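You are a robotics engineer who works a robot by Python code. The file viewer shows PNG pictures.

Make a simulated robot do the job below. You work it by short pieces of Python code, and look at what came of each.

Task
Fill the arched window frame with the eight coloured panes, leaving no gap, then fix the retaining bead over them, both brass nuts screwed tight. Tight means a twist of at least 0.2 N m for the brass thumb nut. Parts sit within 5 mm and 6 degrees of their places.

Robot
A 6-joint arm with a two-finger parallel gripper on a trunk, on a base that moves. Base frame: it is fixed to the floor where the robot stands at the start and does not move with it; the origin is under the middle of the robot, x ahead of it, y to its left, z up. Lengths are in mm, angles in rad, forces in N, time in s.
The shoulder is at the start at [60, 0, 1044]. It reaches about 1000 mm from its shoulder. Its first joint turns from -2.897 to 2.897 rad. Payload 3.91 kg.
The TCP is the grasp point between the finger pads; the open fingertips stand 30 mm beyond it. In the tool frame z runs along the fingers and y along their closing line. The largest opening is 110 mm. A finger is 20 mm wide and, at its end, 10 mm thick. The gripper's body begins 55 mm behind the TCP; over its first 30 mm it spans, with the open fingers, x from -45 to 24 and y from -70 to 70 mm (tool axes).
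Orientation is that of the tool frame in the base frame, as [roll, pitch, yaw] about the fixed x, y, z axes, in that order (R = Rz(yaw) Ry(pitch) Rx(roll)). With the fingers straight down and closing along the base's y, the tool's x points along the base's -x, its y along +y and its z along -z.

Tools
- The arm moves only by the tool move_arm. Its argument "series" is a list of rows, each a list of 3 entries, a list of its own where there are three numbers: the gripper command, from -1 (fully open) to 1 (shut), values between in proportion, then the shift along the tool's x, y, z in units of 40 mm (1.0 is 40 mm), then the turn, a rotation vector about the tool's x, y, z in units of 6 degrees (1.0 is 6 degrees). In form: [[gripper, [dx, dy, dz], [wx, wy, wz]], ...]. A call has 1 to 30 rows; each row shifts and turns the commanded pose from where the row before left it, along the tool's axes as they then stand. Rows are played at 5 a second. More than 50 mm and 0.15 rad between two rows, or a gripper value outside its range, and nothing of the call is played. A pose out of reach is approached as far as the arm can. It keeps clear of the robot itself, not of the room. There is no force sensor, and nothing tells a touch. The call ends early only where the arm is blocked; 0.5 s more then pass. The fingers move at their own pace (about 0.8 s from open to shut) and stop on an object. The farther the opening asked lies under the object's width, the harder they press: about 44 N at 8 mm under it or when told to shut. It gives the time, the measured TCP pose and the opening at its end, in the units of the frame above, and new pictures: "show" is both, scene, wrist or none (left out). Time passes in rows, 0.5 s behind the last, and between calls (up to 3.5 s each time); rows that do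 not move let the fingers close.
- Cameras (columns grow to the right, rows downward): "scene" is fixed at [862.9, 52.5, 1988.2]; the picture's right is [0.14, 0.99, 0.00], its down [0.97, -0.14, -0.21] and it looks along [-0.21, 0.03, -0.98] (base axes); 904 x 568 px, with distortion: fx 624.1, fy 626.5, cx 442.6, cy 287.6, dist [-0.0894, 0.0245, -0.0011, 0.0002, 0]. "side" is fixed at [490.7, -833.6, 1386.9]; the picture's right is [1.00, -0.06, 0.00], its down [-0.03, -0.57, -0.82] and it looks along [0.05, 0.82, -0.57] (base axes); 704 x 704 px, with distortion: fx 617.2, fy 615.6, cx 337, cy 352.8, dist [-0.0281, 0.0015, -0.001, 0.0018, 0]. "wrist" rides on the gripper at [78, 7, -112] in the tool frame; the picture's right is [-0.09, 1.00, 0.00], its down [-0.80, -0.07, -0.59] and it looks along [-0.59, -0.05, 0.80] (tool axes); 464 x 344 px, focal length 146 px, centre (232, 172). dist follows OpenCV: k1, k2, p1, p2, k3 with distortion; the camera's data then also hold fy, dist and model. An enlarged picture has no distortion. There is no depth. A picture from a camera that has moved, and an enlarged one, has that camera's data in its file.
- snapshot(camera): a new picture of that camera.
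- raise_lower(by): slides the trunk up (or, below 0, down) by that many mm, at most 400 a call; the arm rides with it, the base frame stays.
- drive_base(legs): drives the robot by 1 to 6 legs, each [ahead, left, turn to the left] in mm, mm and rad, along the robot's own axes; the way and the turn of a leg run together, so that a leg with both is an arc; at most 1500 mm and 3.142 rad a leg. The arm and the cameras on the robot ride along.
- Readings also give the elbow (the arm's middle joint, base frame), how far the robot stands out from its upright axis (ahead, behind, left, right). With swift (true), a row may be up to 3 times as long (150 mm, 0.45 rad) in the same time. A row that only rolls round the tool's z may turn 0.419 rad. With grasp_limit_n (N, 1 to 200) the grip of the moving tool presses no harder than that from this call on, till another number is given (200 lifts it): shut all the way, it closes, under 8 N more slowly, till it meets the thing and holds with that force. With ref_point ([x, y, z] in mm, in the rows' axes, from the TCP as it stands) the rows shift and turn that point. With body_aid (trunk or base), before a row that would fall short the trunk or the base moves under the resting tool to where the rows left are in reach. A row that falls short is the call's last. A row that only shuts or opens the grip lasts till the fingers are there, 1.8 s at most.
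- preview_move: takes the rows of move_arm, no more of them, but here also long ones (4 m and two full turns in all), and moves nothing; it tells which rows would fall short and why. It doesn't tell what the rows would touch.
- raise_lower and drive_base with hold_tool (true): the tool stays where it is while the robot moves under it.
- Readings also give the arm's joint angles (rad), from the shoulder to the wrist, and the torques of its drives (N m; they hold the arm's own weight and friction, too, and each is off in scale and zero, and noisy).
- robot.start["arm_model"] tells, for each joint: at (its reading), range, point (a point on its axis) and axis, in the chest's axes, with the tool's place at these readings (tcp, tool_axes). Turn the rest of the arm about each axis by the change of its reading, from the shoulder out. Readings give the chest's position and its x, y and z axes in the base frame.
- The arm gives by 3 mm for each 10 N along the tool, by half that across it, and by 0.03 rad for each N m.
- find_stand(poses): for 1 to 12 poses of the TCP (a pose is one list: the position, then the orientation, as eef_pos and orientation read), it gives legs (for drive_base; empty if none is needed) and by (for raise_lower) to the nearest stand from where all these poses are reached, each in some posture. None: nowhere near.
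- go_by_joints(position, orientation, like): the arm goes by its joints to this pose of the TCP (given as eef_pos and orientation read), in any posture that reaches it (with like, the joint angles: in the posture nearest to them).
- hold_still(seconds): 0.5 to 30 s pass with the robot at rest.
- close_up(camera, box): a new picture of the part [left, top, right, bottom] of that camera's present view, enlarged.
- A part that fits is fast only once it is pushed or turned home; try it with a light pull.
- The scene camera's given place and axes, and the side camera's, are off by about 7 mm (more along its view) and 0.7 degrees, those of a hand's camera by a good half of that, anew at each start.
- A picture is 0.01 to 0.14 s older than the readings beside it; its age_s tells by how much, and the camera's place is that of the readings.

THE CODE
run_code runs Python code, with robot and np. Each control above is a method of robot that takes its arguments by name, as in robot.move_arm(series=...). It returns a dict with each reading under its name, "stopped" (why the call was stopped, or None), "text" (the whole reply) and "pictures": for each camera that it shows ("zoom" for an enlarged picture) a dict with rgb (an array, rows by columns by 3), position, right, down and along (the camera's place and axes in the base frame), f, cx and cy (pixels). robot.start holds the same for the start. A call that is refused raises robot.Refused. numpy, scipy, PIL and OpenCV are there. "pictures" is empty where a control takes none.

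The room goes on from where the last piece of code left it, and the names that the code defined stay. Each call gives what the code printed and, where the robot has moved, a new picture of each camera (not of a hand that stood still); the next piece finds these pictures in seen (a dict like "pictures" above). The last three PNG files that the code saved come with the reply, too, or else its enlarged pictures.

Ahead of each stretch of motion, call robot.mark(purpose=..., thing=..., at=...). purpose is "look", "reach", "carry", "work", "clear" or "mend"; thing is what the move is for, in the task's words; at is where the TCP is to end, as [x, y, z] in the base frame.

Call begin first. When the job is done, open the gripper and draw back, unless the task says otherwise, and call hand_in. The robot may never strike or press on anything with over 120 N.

Request:
begin()

```text
The code runs in /workdir/runs/start0.
t: 0.0
eef_pos: [363.2, 327.9, 1000.4]
orientation: [3.14, 0.001, 3.141]
finger_gap: 110.0
joint angles: [-0.929, 0.553, 0.0, 1.597, 0.019, 0.998, 0.918]
joint torques: [1.46, -19.13, -1.28, -8.21, -0.93, 0.07, -0.36]
elbow: [168.2, 146.0, 1436.9]
trunk travel left (down, up): [-459.0, 81.0]
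robot x, y, heading: [-1.3, -3.3, -0.004]
stands out: [413.0, 285.0, 425.0, 280.0]
chest position: [-19.6, 1.7, 1045.4]
chest axes: [[0.9998, 0.0, 0.0186], [0.0, 1.0, -0.0012], [-0.0186, 0.0012, 0.9998]]
at 0 s; pictures: scene, wrist, side
```

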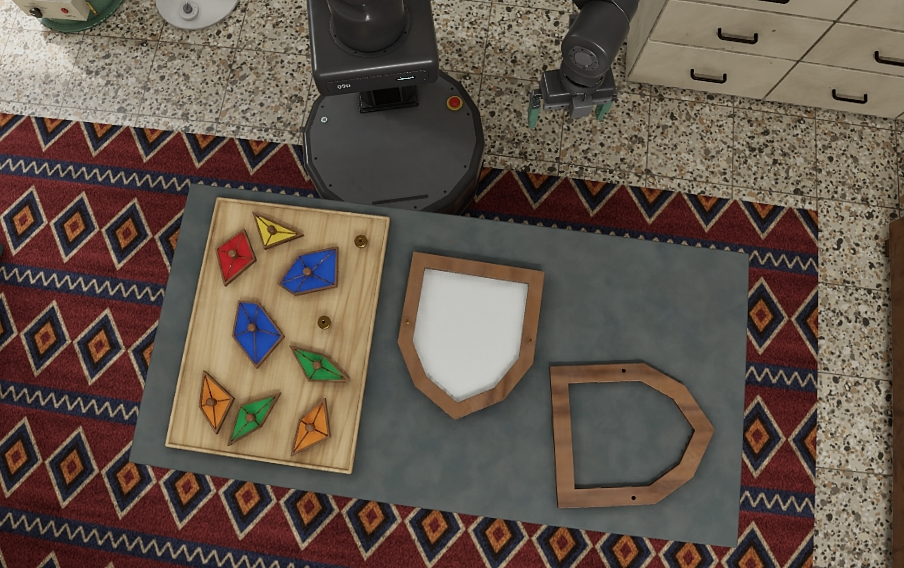

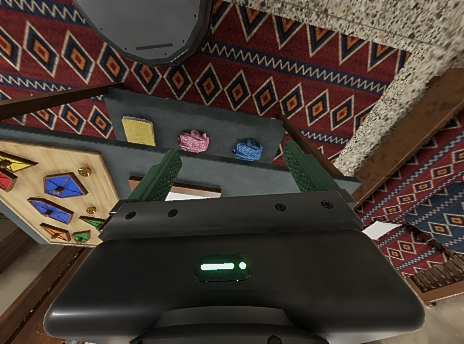

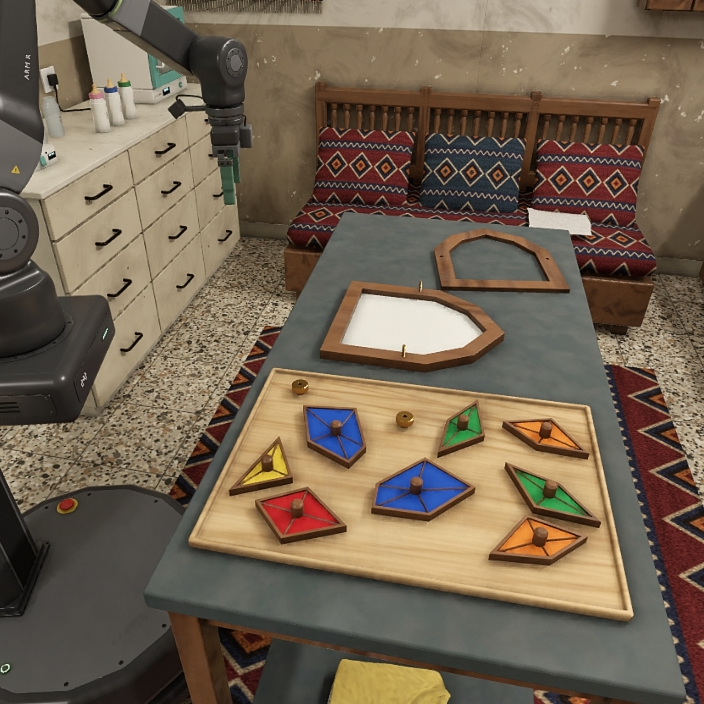

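```python
import numpy as np, cv2
from PIL import Image
print(robot.start.keys())
for k,v in robot.start.items():
    if k!='pictures': print(k,v)
for k,v in robot.start['pictures'].items():
    print(k,{a:b for a,b in v.items() if a!='rgb'})
z1=robot.close_up(camera='scene',box=[195,190,395,330])
z2=robot.close_up(camera='scene',box=[165,320,375,480])
z3=robot.close_up(camera='scene',box=[380,235,570,430])
for z in (z1,z2,z3):
    p=z['pictures']['zoom']; print(p['rgb'].shape,{a:b for a,b in p.items() if a!='rgb'})
```

```text
dict_keys(['stopped', 'text', 't', 'eef_pos', 'orientation', 'finger_gap', 'joint angles', 'joint torques', 'elbow', 'trunk travel left (down, up)', 'robot x, y, heading', 'stands out', 'chest position', 'chest axes', 'pictures', 'arm_model'])
stopped None
text t: 0.0
eef_pos: [363.2, 327.9, 1000.4]
orientation: [3.14, 0.001, 3.141]
finger_gap: 110.0
joint angles: [-0.929, 0.553, 0.0, 1.597, 0.019, 0.998, 0.918]
joint torques: [1.46, -19.13, -1.28, -8.21, -0.93, 0.07, -0.36]
elbow: [168.2, 146.0, 1436.9]
trunk travel left (down, up): [-459.0, 81.0]
robot x, y, heading: [-1.3, -3.3, -0.004]
stands out: [413.0, 285.0, 425.0, 280.0]
chest position: [-19.6, 1.7, 1045.4]
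chest axes: [[0.9998, 0.0, 0.0186], [0.0, 1.0, -0.0012], [-0.0186, 0.0012, 0.9998]]
t 0.0
eef_pos [363.2, 327.9, 1000.4]
orientation [3.14, 0.001, 3.141]
finger_gap 110.0
joint angles [-0.929, 0.553, 0.0, 1.597, 0.019, 0.998, 0.918]
joint torques [1.46, -19.13, -1.28, -8.21, -0.93, 0.07, -0.36]
elbow [168.2, 146.0, 1436.9]
trunk travel left (down, up) [-459.0, 81.0]
robot x, y, heading [-1.3, -3.3, -0.004]
stands out [413.0, 285.0, 425.0, 280.0]
chest position [-19.6, 1.7, 1045.4]
chest axes [[0.9998, 0.0, 0.0186], [0.0, 1.0, -0.0012], [-0.0186, 0.0012, 0.9998]]
arm_model {'at': [-0.92817, 0.55362, 0.0, 1.59733, 0.01833, 0.9992, 0.91822], 'range': [[-2.86234, 2.86234], [-1.46608, 2.05949], [0.0, 0.0], [0.03491, 2.6529], [-2.86234, 2.86234], [-2.00713, 2.00713], [-3.00197, 3.00197]], 'point': [[76.0, -1.0, -184.0], [79.4, -1.2, -4.0], [122.1, 52.9, 105.0], [196.7, 145.2, 386.1], [236.0, 200.6, 280.5], [407.9, 325.1, 142.2], [405.4, 325.3, 72.2]], 'axis': [[-0.0186, 0.0012, -0.9998], [-0.8004, 0.5992, 0.0156], [0.0, 0.0, 0.0], [-0.8004, 0.5992, 0.0156], [0.4909, 0.6702, -0.5567], [-0.794, 0.6072, 0.0309], [-0.0361, 0.0037, -0.9993]], 'slides': [False, False, False, False, False, False, False], 'tcp': [400.5, 325.8, -62.7], 'tool_axes': [[-0.9993, 0.0, 0.0361], [0.0001, 1.0, 0.0037], [-0.0361, 0.0037, -0.9993]]}
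scene {'position': array([ 862.9,   52.5, 1988.2]), 'right': array([0.1382, 0.9904, 0.    ]), 'down': array([ 0.9678, -0.1351, -0.2126]), 'along': array([-0.2105,  0.0294, -0.9771]), 'f': 624.1, 'cx': 442.6, 'cy': 287.6, 'fy': 626.5, 'dist': array([-0.0894,  0.0245, -0.0011,  0.0002,  0.    ]), 'model': 'radial', 'age_s': 0.055}
wrist {'position': array([ 285.2,  335.6, 1111.1]), 'right': array([0.087 , 0.9962, 0.0011]), 'down': array([ 0.8003, -0.0705,  0.5954]), 'along': array([ 0.5933, -0.051 , -0.8034]), 'f': 146.1, 'cx': 232.0, 'cy': 172.0, 'age_s': 0.042}
side {'position': array([ 490.7, -833.6, 1386.9]), 'right': array([ 0.9983, -0.0589,  0.    ]), 'down': array([-0.0334, -0.5666, -0.8233]), 'along': array([ 0.0485,  0.8219, -0.5676]), 'f': 617.2, 'cx': 337.0, 'cy': 352.8, 'fy': 615.6, 'dist': array([-0.0281,  0.0015, -0.001 ,  0.0018,  0.    ]), 'model': 'radial', 'age_s': 0.061}
(571, 904, 3) {'position': array([ 862.9,   52.5, 1988.2]), 'right': array([0.1382, 0.9904, 0.    ]), 'down': array([ 0.9678, -0.1351, -0.2126]), 'along': array([-0.2105,  0.0294, -0.9771]), 'f': 2513.3, 'cx': 1054.5, 'cy': 397.2, 'age_s': 0.055}
(571, 904, 3) {'position': array([ 862.9,   52.5, 1988.2]), 'right': array([0.1382, 0.9904, 0.    ]), 'down': array([ 0.9678, -0.1351, -0.2126]), 'along': array([-0.2105,  0.0294, -0.9771]), 'f': 2162.3, 'cx': 1063.0, 'cy': -112.1, 'age_s': 0.055}
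(571, 904, 3) {'position': array([ 862.9,   52.5, 1988.2]), 'right': array([0.1382, 0.9904, 0.    ]), 'down': array([ 0.9678, -0.1351, -0.2126]), 'along': array([-0.2105,  0.0294, -0.9771]), 'f': 1819.1, 'cx': 356.3, 'cy': 153.2, 'age_s': 0.055}
at 0 s; pictures: 002_zoom.png, 003_zoom.png, 004_zoom.png
```

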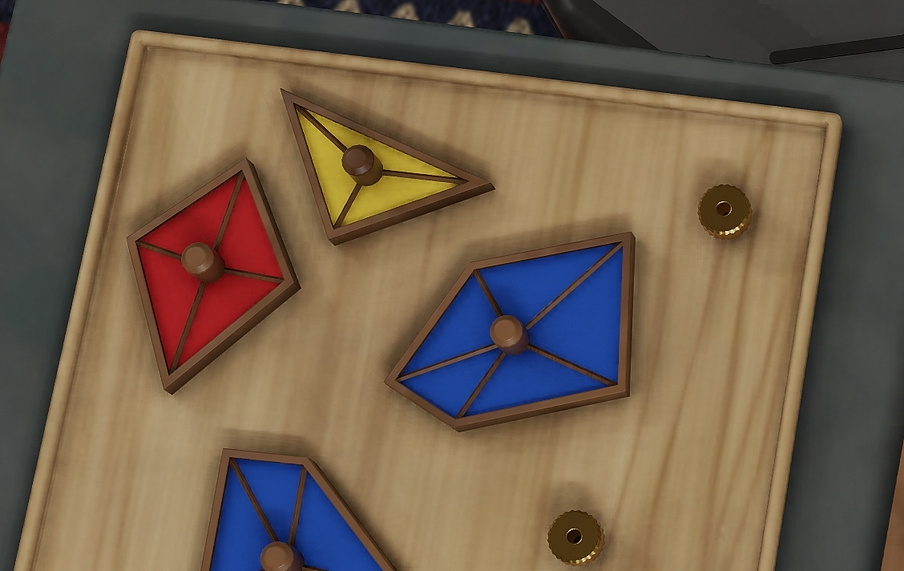

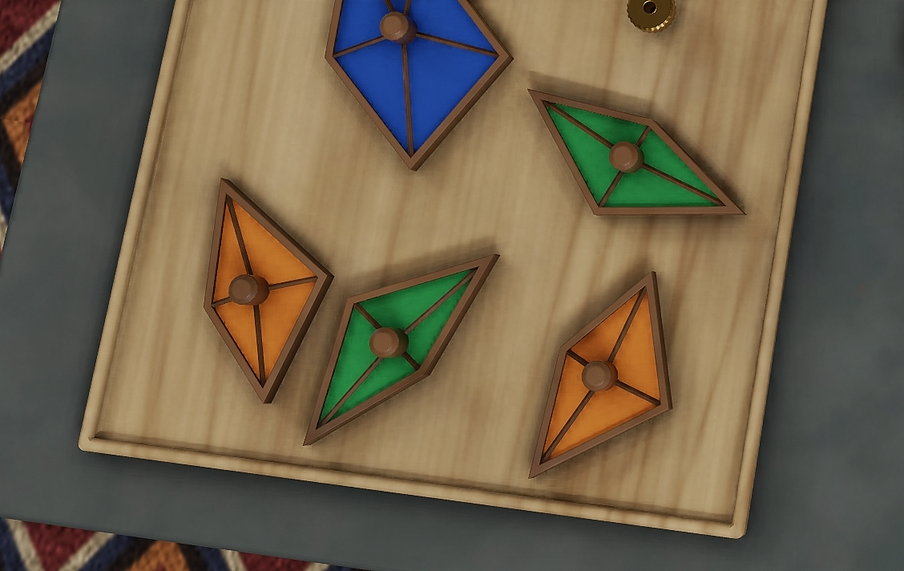

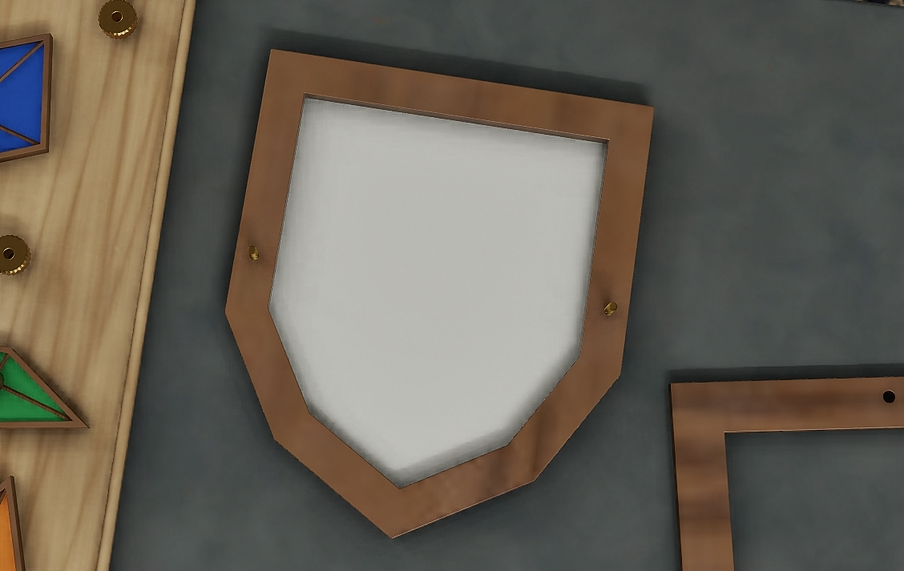

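```python
Z={}
def zoom(name,cam,box,save=True):
    z=robot.close_up(camera=cam,box=box)['pictures']['zoom']
    Z[name]=z
    return z
def ray(c,u,v):
    if 'dist' in c:
        K=np.array([[c['f'],0,c['cx']],[0,c['fy'],c['cy']],[0,0,1]])
        xy=cv2.undistortPoints(np.array([[[u,v]]],float),K,np.array(c['dist'],float))[0,0]
    else:
        xy=np.array([(u-c['cx'])/c['f'],(v-c['cy'])/c['f']])
    d=np.array(c['right'])*xy[0]+np.array(c['down'])*xy[1]+np.array(c['along'])
    return np.array(c['position'],float),d/np.linalg.norm(d)
def onz(c,u,v,z):
    o,d=ray(c,u,v); return o+d*(z-o[2])/d[2]
def proj(c,P):
    P=np.atleast_2d(np.array(P,float))-np.array(c['position'])
    A=np.array([c['right'],c['down'],c['along']])
    q=P@np.linalg.inv(A)
    x=q[:,0]/q[:,2]; y=q[:,1]/q[:,2]
    if 'dist' in c:
        k1,k2,p1,p2,k3=c['dist']; r2=x*x+y*y; s=1+k1*r2+k2*r2**2+k3*r2**3
        x,y=x*s+2*p1*x*y+p2*(r2+2*x*x), y*s+p1*(r2+2*y*y)+2*p2*x*y
        return np.c_[c['cx']+c['f']*x,c['cy']+c['fy']*y]
    return np.c_[c['cx']+c['f']*x,c['cy']+c['f']*y]
def tri(*obs):
    A=np.zeros((3,3));b=np.zeros(3);rs=[]
    for c,u,v in obs:
        o,d=ray(c,u,v);M=np.eye(3)-np.outer(d,d);A+=M;b+=M@o;rs.append((o,M))
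    P=np.linalg.solve(A,b)
    return P,[np.linalg.norm(M@(P-o)) for o,M in rs]
zoom('sd_frame','side',[310,230,520,380]); zoom('sd_tray1','side',[215,365,435,560]); zoom('sd_tray2','side',[400,380,620,580])
for k,p in Z.items(): print(k,p['rgb'].shape,p['f'],p['cx'],p['cy'])
Z['sc_tray1']=z1['pictures']['zoom'];Z['sc_tray2']=z2['pictures']['zoom'];Z['sc_frame']=z3['pictures']['zoom']
```

```text
sd_frame (704, 704, 3) 2065.8 90.5 512.5
sd_tray1 (704, 704, 3) 1965.0 391.2 -0.3
sd_tray2 (704, 704, 3) 1956.6 -199.9 -56.0
at 0 s; pictures: 005_zoom.png, 006_zoom.png, 007_zoom.png
```

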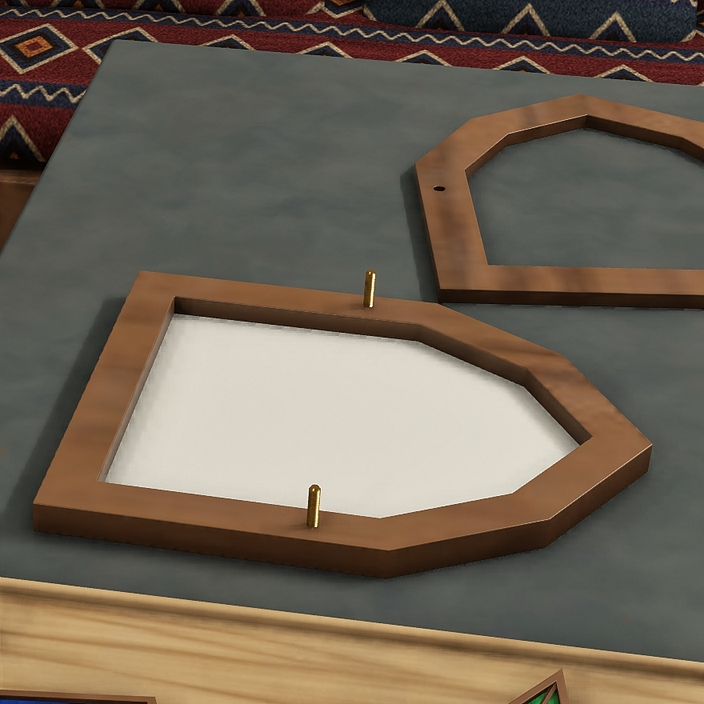

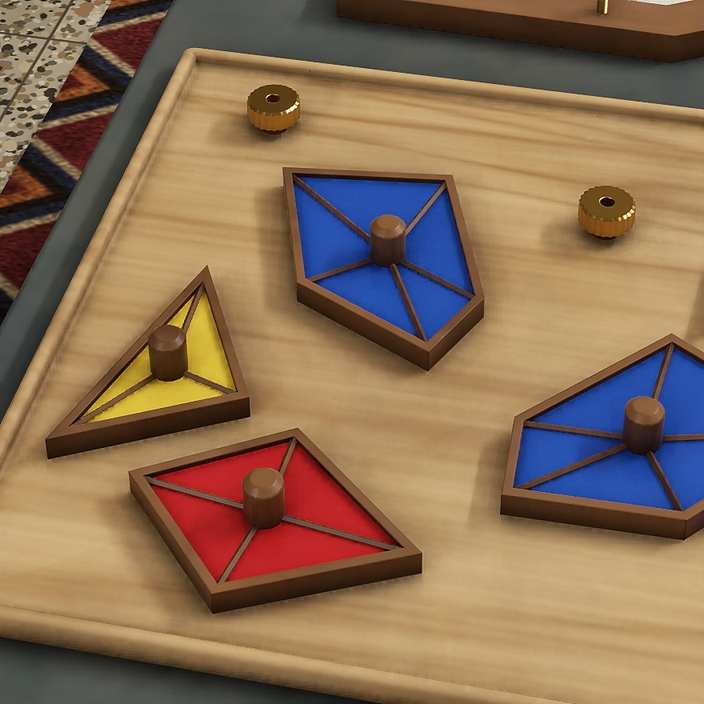

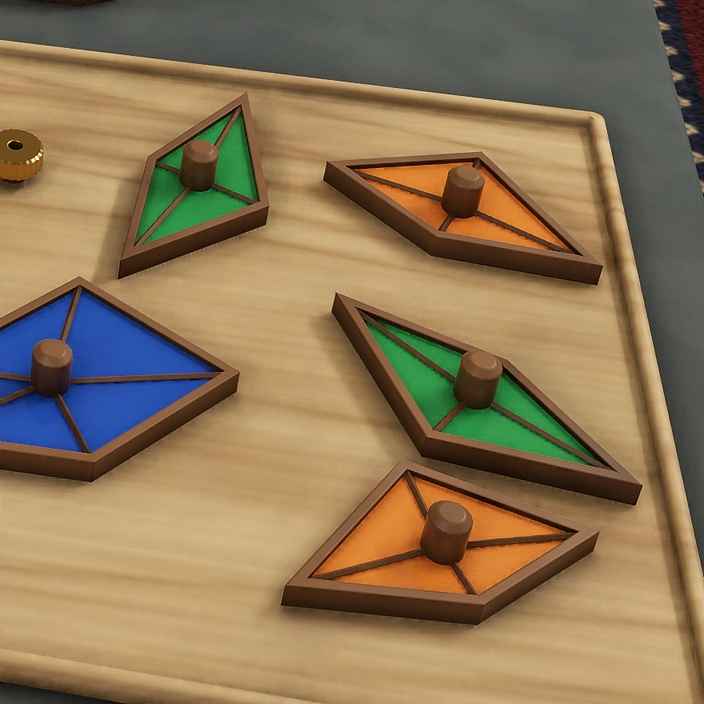

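```python
def zoomc(name,cam,u,v,w=150):
    H,W=robot.start['pictures'][cam]['rgb'].shape[:2]
    h=w*H/W
    return zoom(name,cam,[int(u-w/2),int(v-h/2),int(u+w/2),int(v+h/2)])
zoomc('sc_a','scene',262,248,150); zoomc('sc_b','scene',315,270,150); zoomc('sc_c','scene',280,335,150)
for k in ['sc_a','sc_b','sc_c']: p=Z[k];print(k,p['rgb'].shape,p['f'],p['cx'],p['cy'])
```

```text
sc_a (571, 904, 3) 3664.0 1525.5 522.8
sc_b (571, 904, 3) 3710.6 1217.1 393.0
sc_c (571, 904, 3) 3674.5 1420.7 5.6
at 0 s; pictures: 008_zoom.png, 009_zoom.png, 010_zoom.png
```

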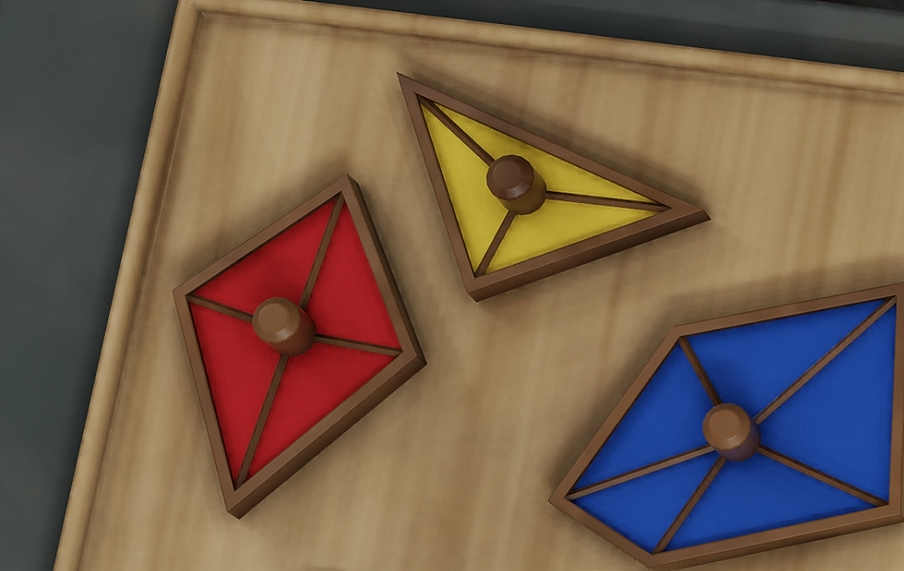

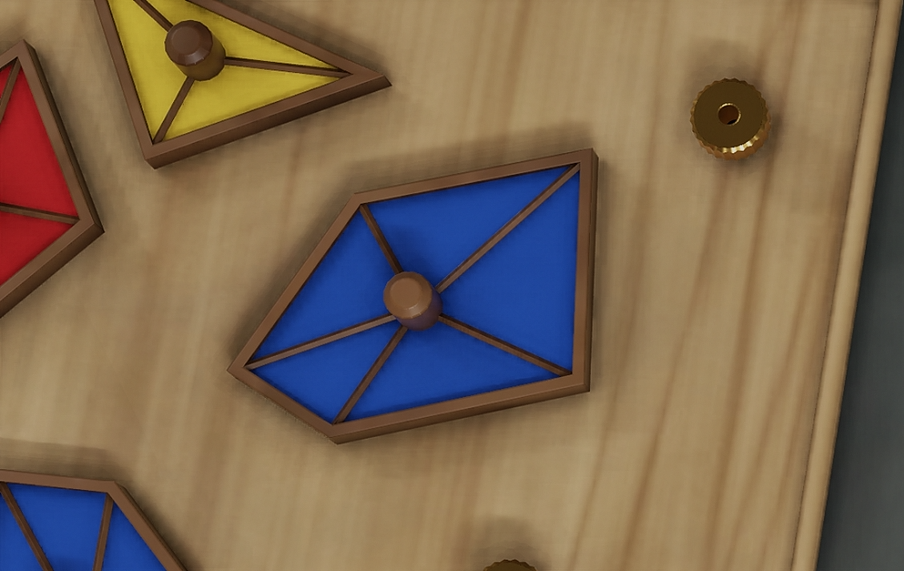

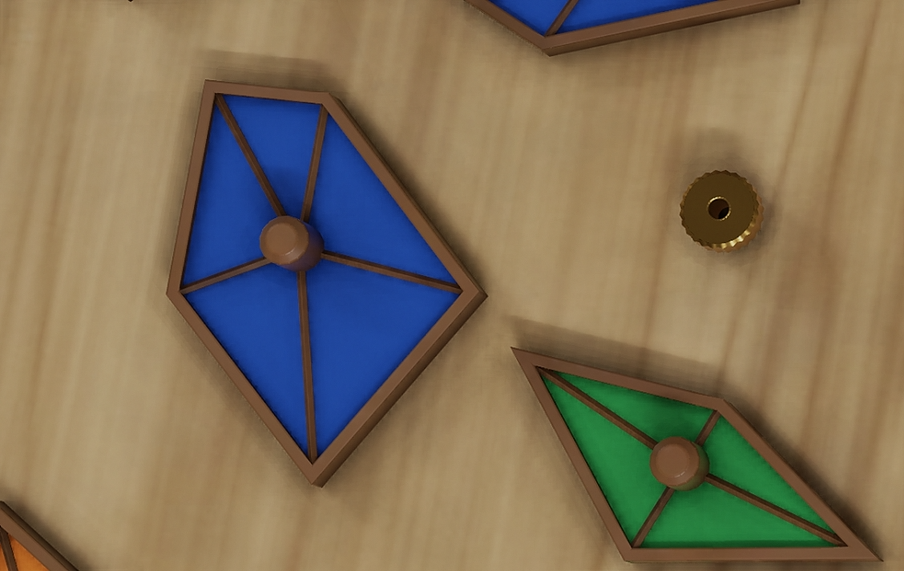

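```python
zoomc('sc_d','scene',322,350,150); zoomc('sc_e','scene',235,408,150); zoomc('sc_f','scene',305,425,150)
for k in ['sc_d','sc_e','sc_f']: p=Z[k];print(k,p['rgb'].shape,p['f'],p['cx'],p['cy'])
```

```text
sc_d (571, 904, 3) 3704.2 1174.9 -85.0
sc_e (571, 904, 3) 3606.5 1674.5 -419.2
sc_f (571, 904, 3) 3634.9 1265.7 -520.6
at 0 s; pictures: 011_zoom.png, 012_zoom.png, 013_zoom.png
```

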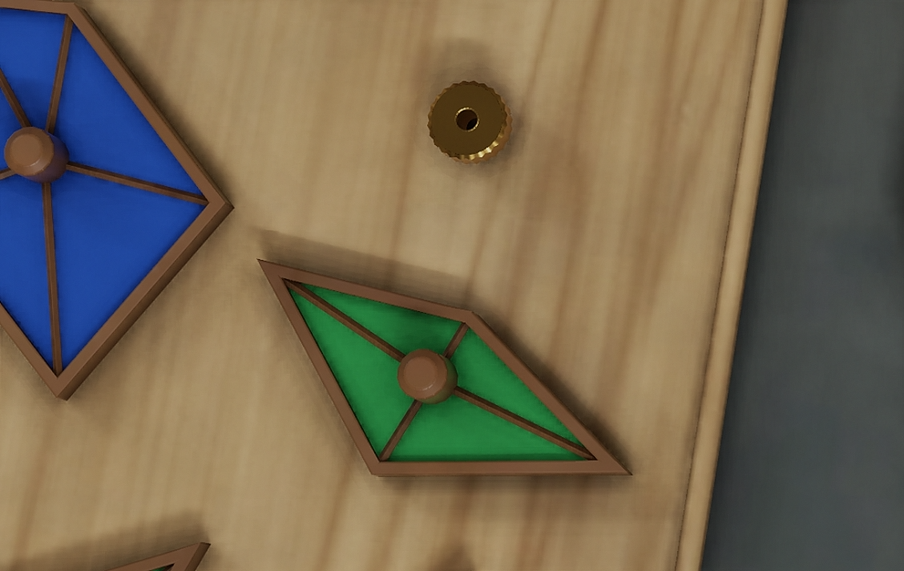

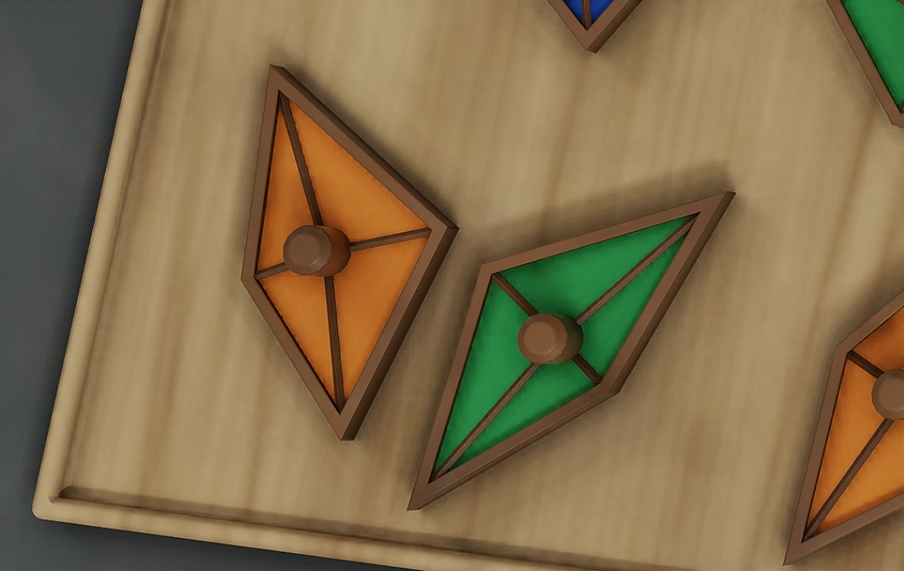

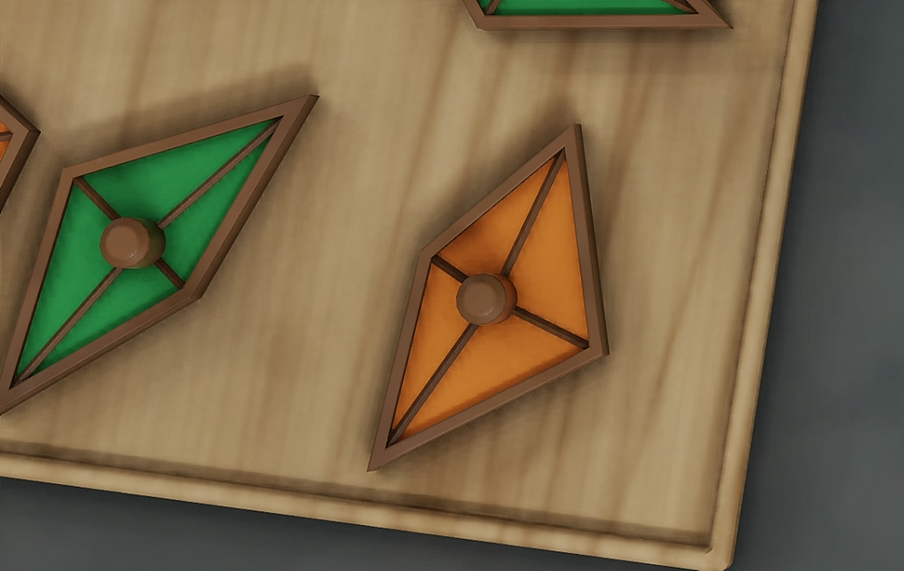

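```python
zoomc('sc_g','scene',472,298,170); zoomc('sc_h','scene',468,375,170); zoom('sc_bead','scene',[535,350,725,520])
for k in ['sc_g','sc_h','sc_bead']: p=Z[k];print(k,p['rgb'].shape,p['f'],p['cx'],p['cy'])
```

```text
sc_g (571, 904, 3) 3307.6 295.3 232.4
sc_h (571, 904, 3) 3295.8 316.5 -174.9
sc_bead (571, 904, 3) 2017.2 -168.4 -201.6
at 0 s; pictures: 014_zoom.png, 015_zoom.png, 016_zoom.png
```

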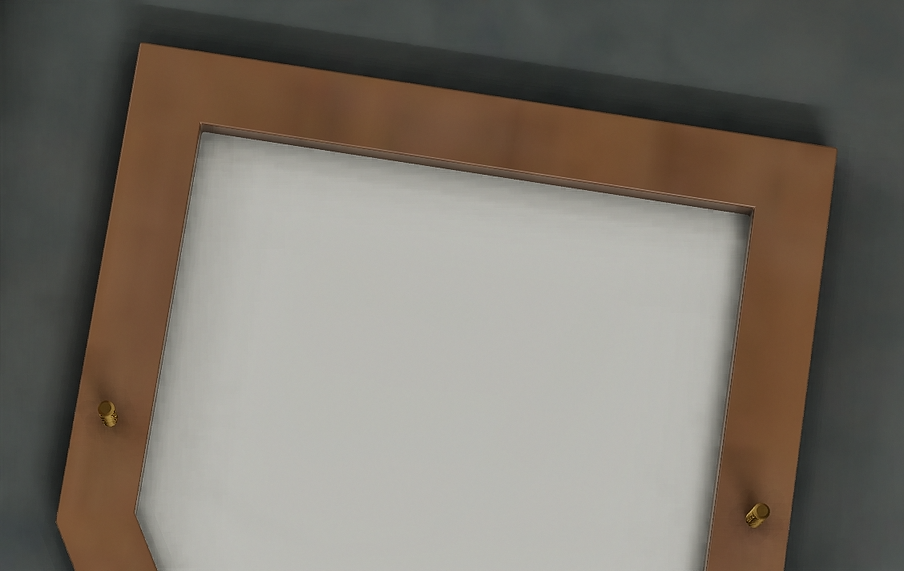

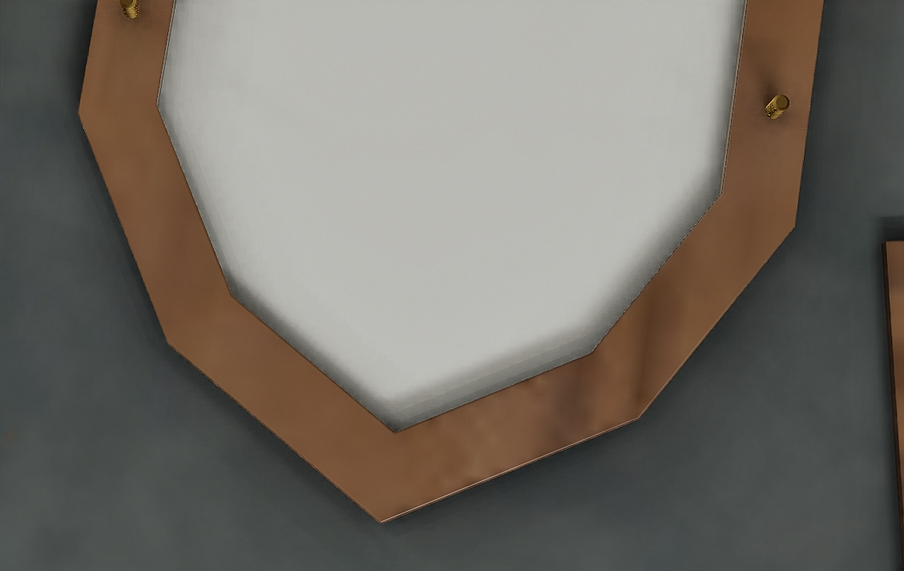

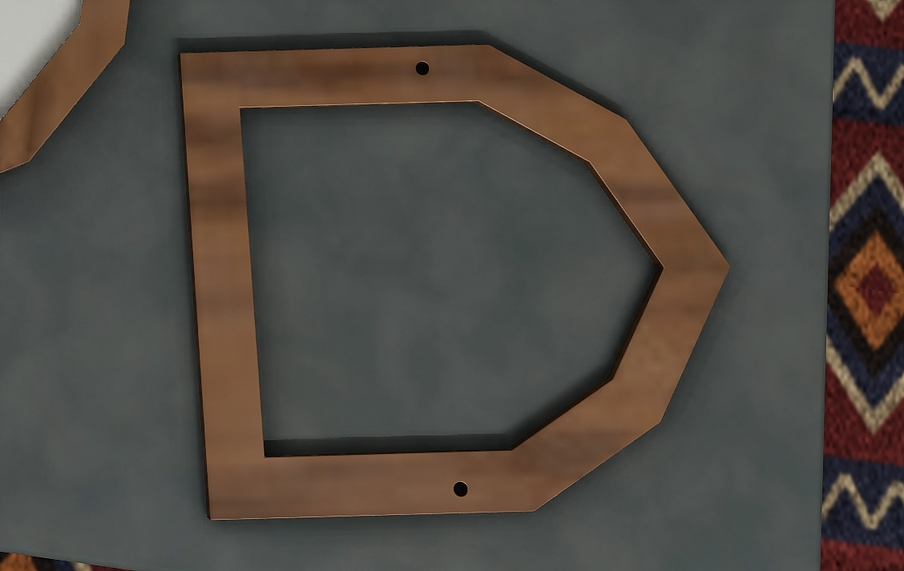

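```python
zoomc('sc_grip','scene',572,100,150); zoomc('sd_grip','side',228,165,118); zoom('sd_bead','side',[425,190,580,330])
```

```text
at 0 s; pictures: 017_zoom.png, 018_zoom.png, 019_zoom.png
```

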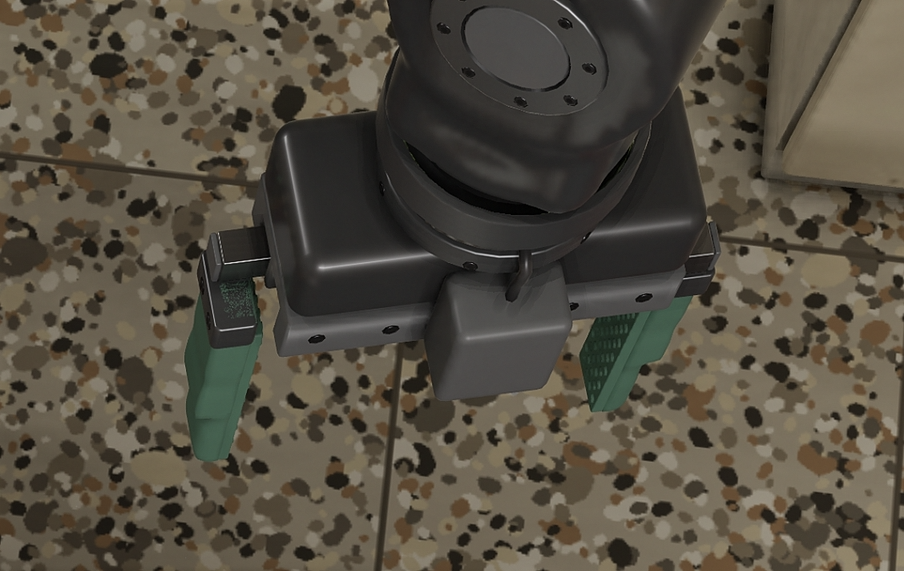

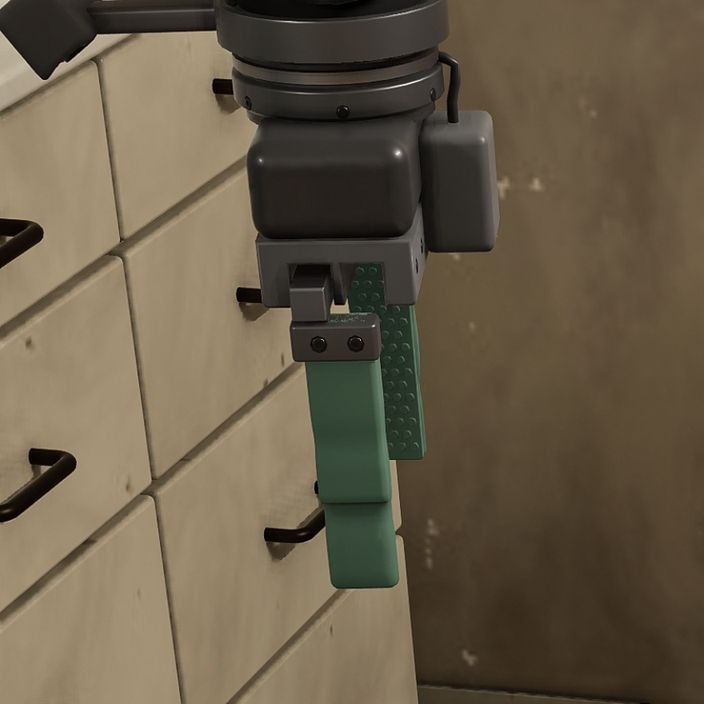

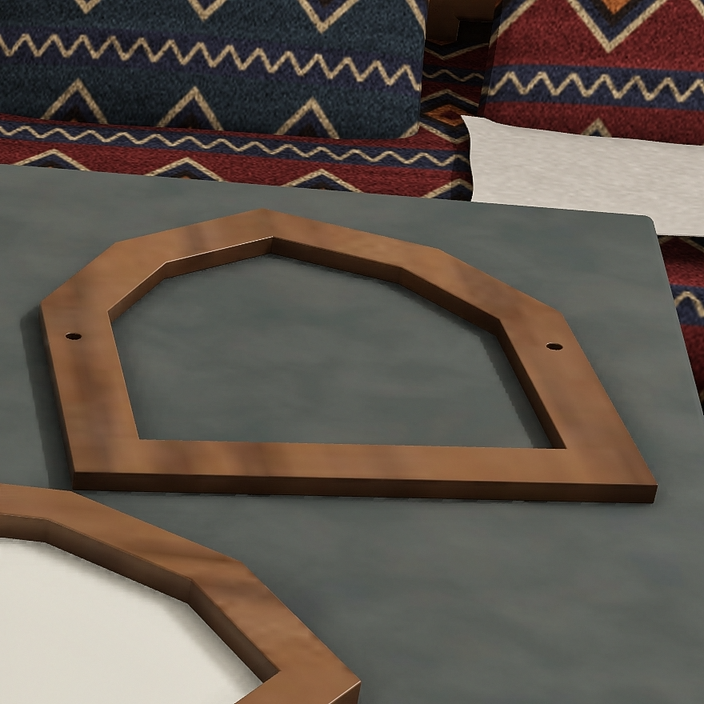

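```python
zoomc('sd_nut','side',420,400,110); zoomc('sd_stud','side',412,320,118); zoomc('sd_nut1','side',320,415,110)
```

```text
at 0 s; pictures: 020_zoom.png, 021_zoom.png, 022_zoom.png
```

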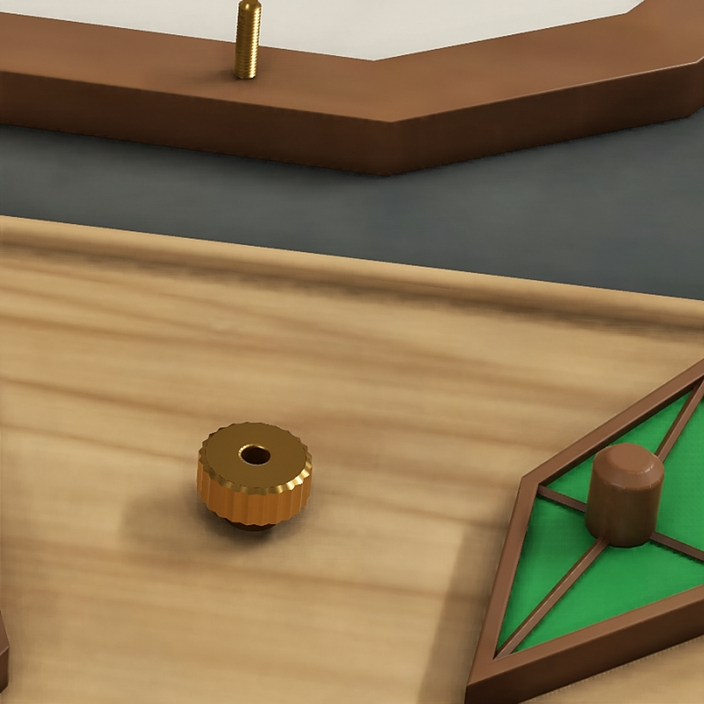

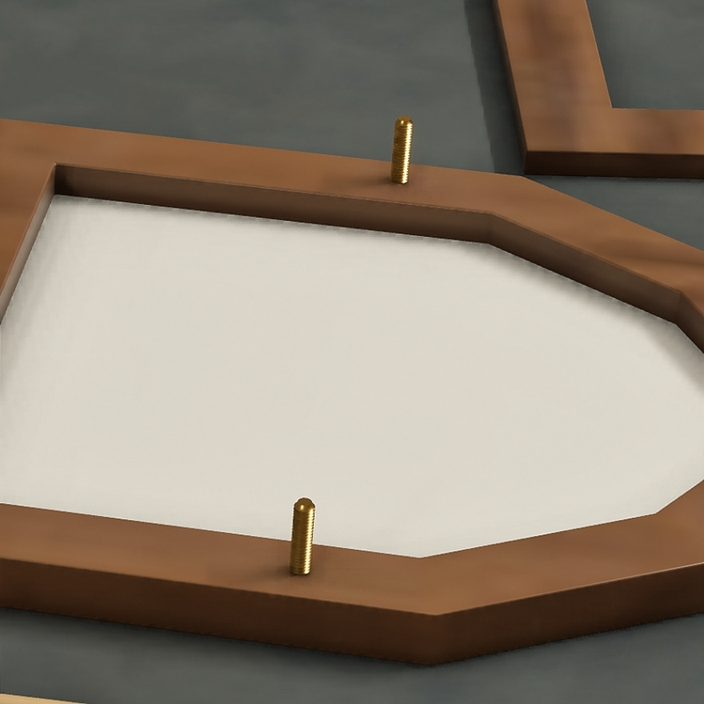

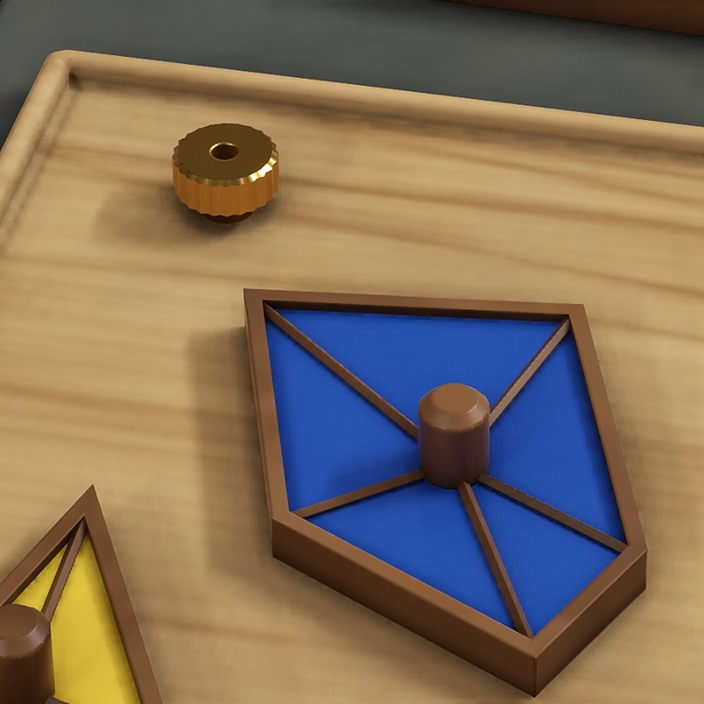

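```python
from scipy.spatial.transform import Rotation as Rot
from scipy.optimize import least_squares
OBS=[] # (name, view, u, v)
def add(view,prefix,pts,start=0):
    for i,p in enumerate(pts):
        if p is not None: OBS.append((f'{prefix}{i+start}',view,p[0],p[1]))
add('sc_a','Y',[(397,72),(703,210),(471,291)]); add('sd_tray1','Y',[(46,440),(207,265),(249,397)])
add('sc_a','R',[(347,173),(418,355),(229,511),(173,291)]); add('sd_tray1','R',[(129,471),(297,428),(422,553),(212,594)])
add('sc_b','B',[(593,148),(585,385),(332,436),(227,370),(355,193)]); add('sd_nut1','B',[(244,289),(583,305),(647,550),(537,654),(273,519)])
add('sc_c','C',[(206,80),(327,92),(480,291),(314,483),(166,293)]); add('sd_tray1','C',[(501,494),(515,417),(672,334)]); add('sd_tray2','C',[(79,276),(239,372),(91,463)],2)
add('sc_d','G',[(257,259),(471,311),(627,472),(373,473)]); add('sd_tray2','G',[(119,262),(148,157),(247,93),(269,205)])
add('sc_e','O',[(271,65),(450,225),(340,439),(241,279)]); add('sd_tray2','O',[(282,586),(402,460),(599,531),(479,605)])
add('sc_e','H',[(727,191),(611,391),(407,510),(481,264)]); add('sd_tray2','H',[(335,292),(507,361),(642,486),(425,439)])
add('sc_f','P',[(576,124),(603,353),(367,471),(420,250)]); add('sd_tray2','P',[(326,162),(480,152),(602,265),(436,237)])
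add('sc_g','F',[(140,43),(836,149)]); add('sc_h','F',[(795,227),(639,418),(381,521),(168,343),(79,113)],2)
add('sd_frame','F',[(33,503),(139,270),(436,303),(564,356),(652,444),(549,518),(388,549)])
add('sc_g','I',[(201,122),(755,206)]); add('sc_h','I',[(722,195),(594,352),(397,432),(230,295),(157,107)],2)
add('sd_frame','I',[(98,481),(175,296),(420,324),(525,368),(593,436),(512,494),(381,518)])
add('sc_bead','D',[(181,53),(490,44),(627,119),(730,266),(661,422),(535,511),(211,519)])
add('sd_bead','D',[(74,473),(41,306),(117,242),(268,208),(437,249),(563,314),(657,485)])
add('sc_bead','E',[(240,108),(479,100),(590,161),(663,267),(613,379),(512,450),(265,457)])
add('sd_bead','E',[(139,439),(108,313),(165,263),(273,237),(402,267),(500,319),(567,449)])
add('sc_bead','L',[(422,68),(460.5,489)]); add('sd_bead','L',[(73.5,336),(554.5,346.5)])
add('sc_g','S',[(106.5,408),(762,510)]); add('sd_stud','S',[(304,503),(403.5,120)])
add('sc_b','N',[(728,114)]); add('sc_d','N',[(466.5,119)],1); add('sd_nut1','N',[(224,151)]); add('sd_nut','N',[(254,454)],1)
names=sorted(set(o[0] for o in OBS))
for n in names:
    P,r=tri(*[(Z[v],a,b) for m,v,a,b in OBS if m==n]); print(n,P.round(1),np.round(r,1))
for v in ['sc_grip','sd_grip']:
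    print(v,proj(Z[v],[[363.2,263,970.4],[373.2,268,970.4],[373.2,388,970.4],[373.2,383,970.4]]).round(1))
```

```text
B0 [ 486.7 -106.5  787.7] [5.1 5.1]
B1 [ 567.3 -117.2  787.7] [5.4 5.4]
B2 [ 573.6 -201.7  788. ] [4.8 4.8]
B3 [ 546.9 -233.9  789.7] [4.8 4.8]
B4 [ 491.7 -187.1  788.1] [4.8 4.8]
C0 [ 569.1 -313.8  789. ] [4.8 4.8]
C1 [ 579.  -274.1  789.5] [4.7 4.7]
C2 [ 650.4 -228.7  788.8] [6.7 3.2 3.5]
C3 [ 707.4 -287.7  788.7] [5. 5.]
C4 [ 638.5 -331.3  788.9] [5.1 5.1]
D0 [778.6 276.8 775.9] [6.8 6.8]
D1 [798.9 462.5 771.6] [6.7 6.7]
D2 [853.5 533.5 774.3] [7.1 7.1]
D3 [945.7 574.4 774.1] [6.8 6.8]
D4 [1024.   515.5  774. ] [8.9 8.9]
D5 [1062.6  432.8  774.5] [8.1 8.1]
D6 [1041.   248.2  777.6] [7.9 7.9]
E0 [815.3 305.8 776.9] [7.2 7.2]
E1 [830.6 448.6 773.5] [6.8 6.8]
E2 [874.1 506.7 773.6] [7.7 7.7]
E3 [939.7 535.9 773.9] [8. 8.]
E4 [997.4 492.8 774.6] [8.2 8.2]
E5 [1027.8  426.4  775.6] [8.2 8.2]
E6 [1012.1  284.7  777.3] [7.8 7.8]
F0 [518.1  42.  787.1] [5.6 5.6]
F1 [593.5 295.3 785.2] [6.5 6.5]
F2 [769.1 242.7 785.6] [7.3 7.3]
F3 [829.5 175.6 786.3] [6.7 6.7]
F4 [852.8  78.7 787.5] [6.5 6.5]
F5 [780.1  11.4 788.6] [6.5 6.5]
F6 [693.3 -10.5 788.4] [6.1 6.1]
G0 [ 671.3 -220.9  788.1] [5.4 5.4]
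G1 [ 697.9 -153.6  788.9] [5.3 5.3]
G2 [ 756.1 -108.9  788.2] [5.6 5.6]
G3 [ 745.5 -189.6  789.2] [5.3 5.3]
H0 [ 759.7 -245.6  789.4] [5.4 5.4]
H1 [ 818.9 -288.1  788.9] [4.9 4.9]
H2 [ 847.2 -355.4  790. ] [5. 5.]
H3 [ 772.2 -327.1  789. ] [5.3 5.3]
I0 [552.3  60.7 787.1] [5.1 5.1]
I1 [611.8 261.4 785.2] [5.6 5.6]
I2 [754.3 218.2 785.5] [6.9 6.9]
I3 [804.  163.2 786.4] [6.8 6.8]
I4 [822.9  88.6 787.4] [6.2 6.2]
I5 [766.4  35.6 787.5] [6.1 6.1]
I6 [694.9  18.  787.4] [6.1 6.1]
L0 [807.  418.1 775.8] [7.2 7.2]
L1 [1044.3  392.7  776.2] [8.4 8.4]
N0 [482.7 -59.7 793.4] [5.3 5.3]
N1 [ 636.  -148.2  794.4] [5.4 5.4]
O0 [ 697.9 -391.7  788.7] [5.2 5.2]
O1 [ 759.  -336.6  789. ] [4.4 4.4]
O2 [ 822.1 -375.4  790.3] [4.9 4.9]
O3 [ 766.4 -404.6  789.6] [5.1 5.1]
P0 [ 780.5 -161.1  788.1] [5.9 5.9]
P1 [ 853.9 -159.1  789. ] [5.9 5.9]
P2 [ 880.2 -236.8  790.1] [5.7 5.7]
P3 [ 814.  -214.6  789.4] [5.4 5.4]
R0 [ 422.7 -293.3  788.9] [4.6 4.6]
R1 [ 490.  -273.9  788.3] [4.9 4.9]
R2 [ 535.9 -340.4  788.6] [4.5 4.5]
R3 [ 456.5 -354.8  788.4] [4.5 4.5]
S0 [658.4  13.2 810.8] [5.8 5.8]
S1 [726.6 241.5 808.7] [6.4 6.4]
Y0 [ 388.3 -274.1  788. ] [4.6 4.6]
Y1 [ 451.9 -173.8  788.1] [5.2 5.2]
Y2 [ 470.1 -254.7  787.5] [4.5 4.5]
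sc_grip [[145.8 419.1]
 [167.3 446.8]
 [552.7 397. ]
 [536.7 399.1]]
sd_grip [[381.9 584.7]
 [415.4 578.1]
 [441.1 449.1]
 [440.1 454. ]]
at 0 s; pictures: none, as the robot has not moved
```

```python
zoom('w0_tray','wrist',[0,140,130,245]); zoom('w0_fing','wrist',[130,130,350,220]); 
zoomc('sc_base','scene',395,150,200)
for k in ['w0_tray','w0_fing']: p=Z[k];print(k,{a:b for a,b in p.items() if a!='rgb'},p['rgb'].shape)
```

```text
w0_tray {'position': array([ 285.2,  335.6, 1111.1]), 'right': array([0.087 , 0.9962, 0.0011]), 'down': array([ 0.8003, -0.0705,  0.5954]), 'along': array([ 0.5933, -0.051 , -0.8034]), 'f': 478.7, 'cx': 760.1, 'cy': 104.8, 'age_s': 0.042} (344, 464, 3)
w0_fing {'position': array([ 285.2,  335.6, 1111.1]), 'right': array([0.087 , 0.9962, 0.0011]), 'down': array([ 0.8003, -0.0705,  0.5954]), 'along': array([ 0.5933, -0.051 , -0.8034]), 'f': 308.2, 'cx': 215.1, 'cy': 165.7, 'age_s': 0.042} (344, 464, 3)
at 0 s; pictures: 023_zoom.png, 024_zoom.png, 025_zoom.png
```

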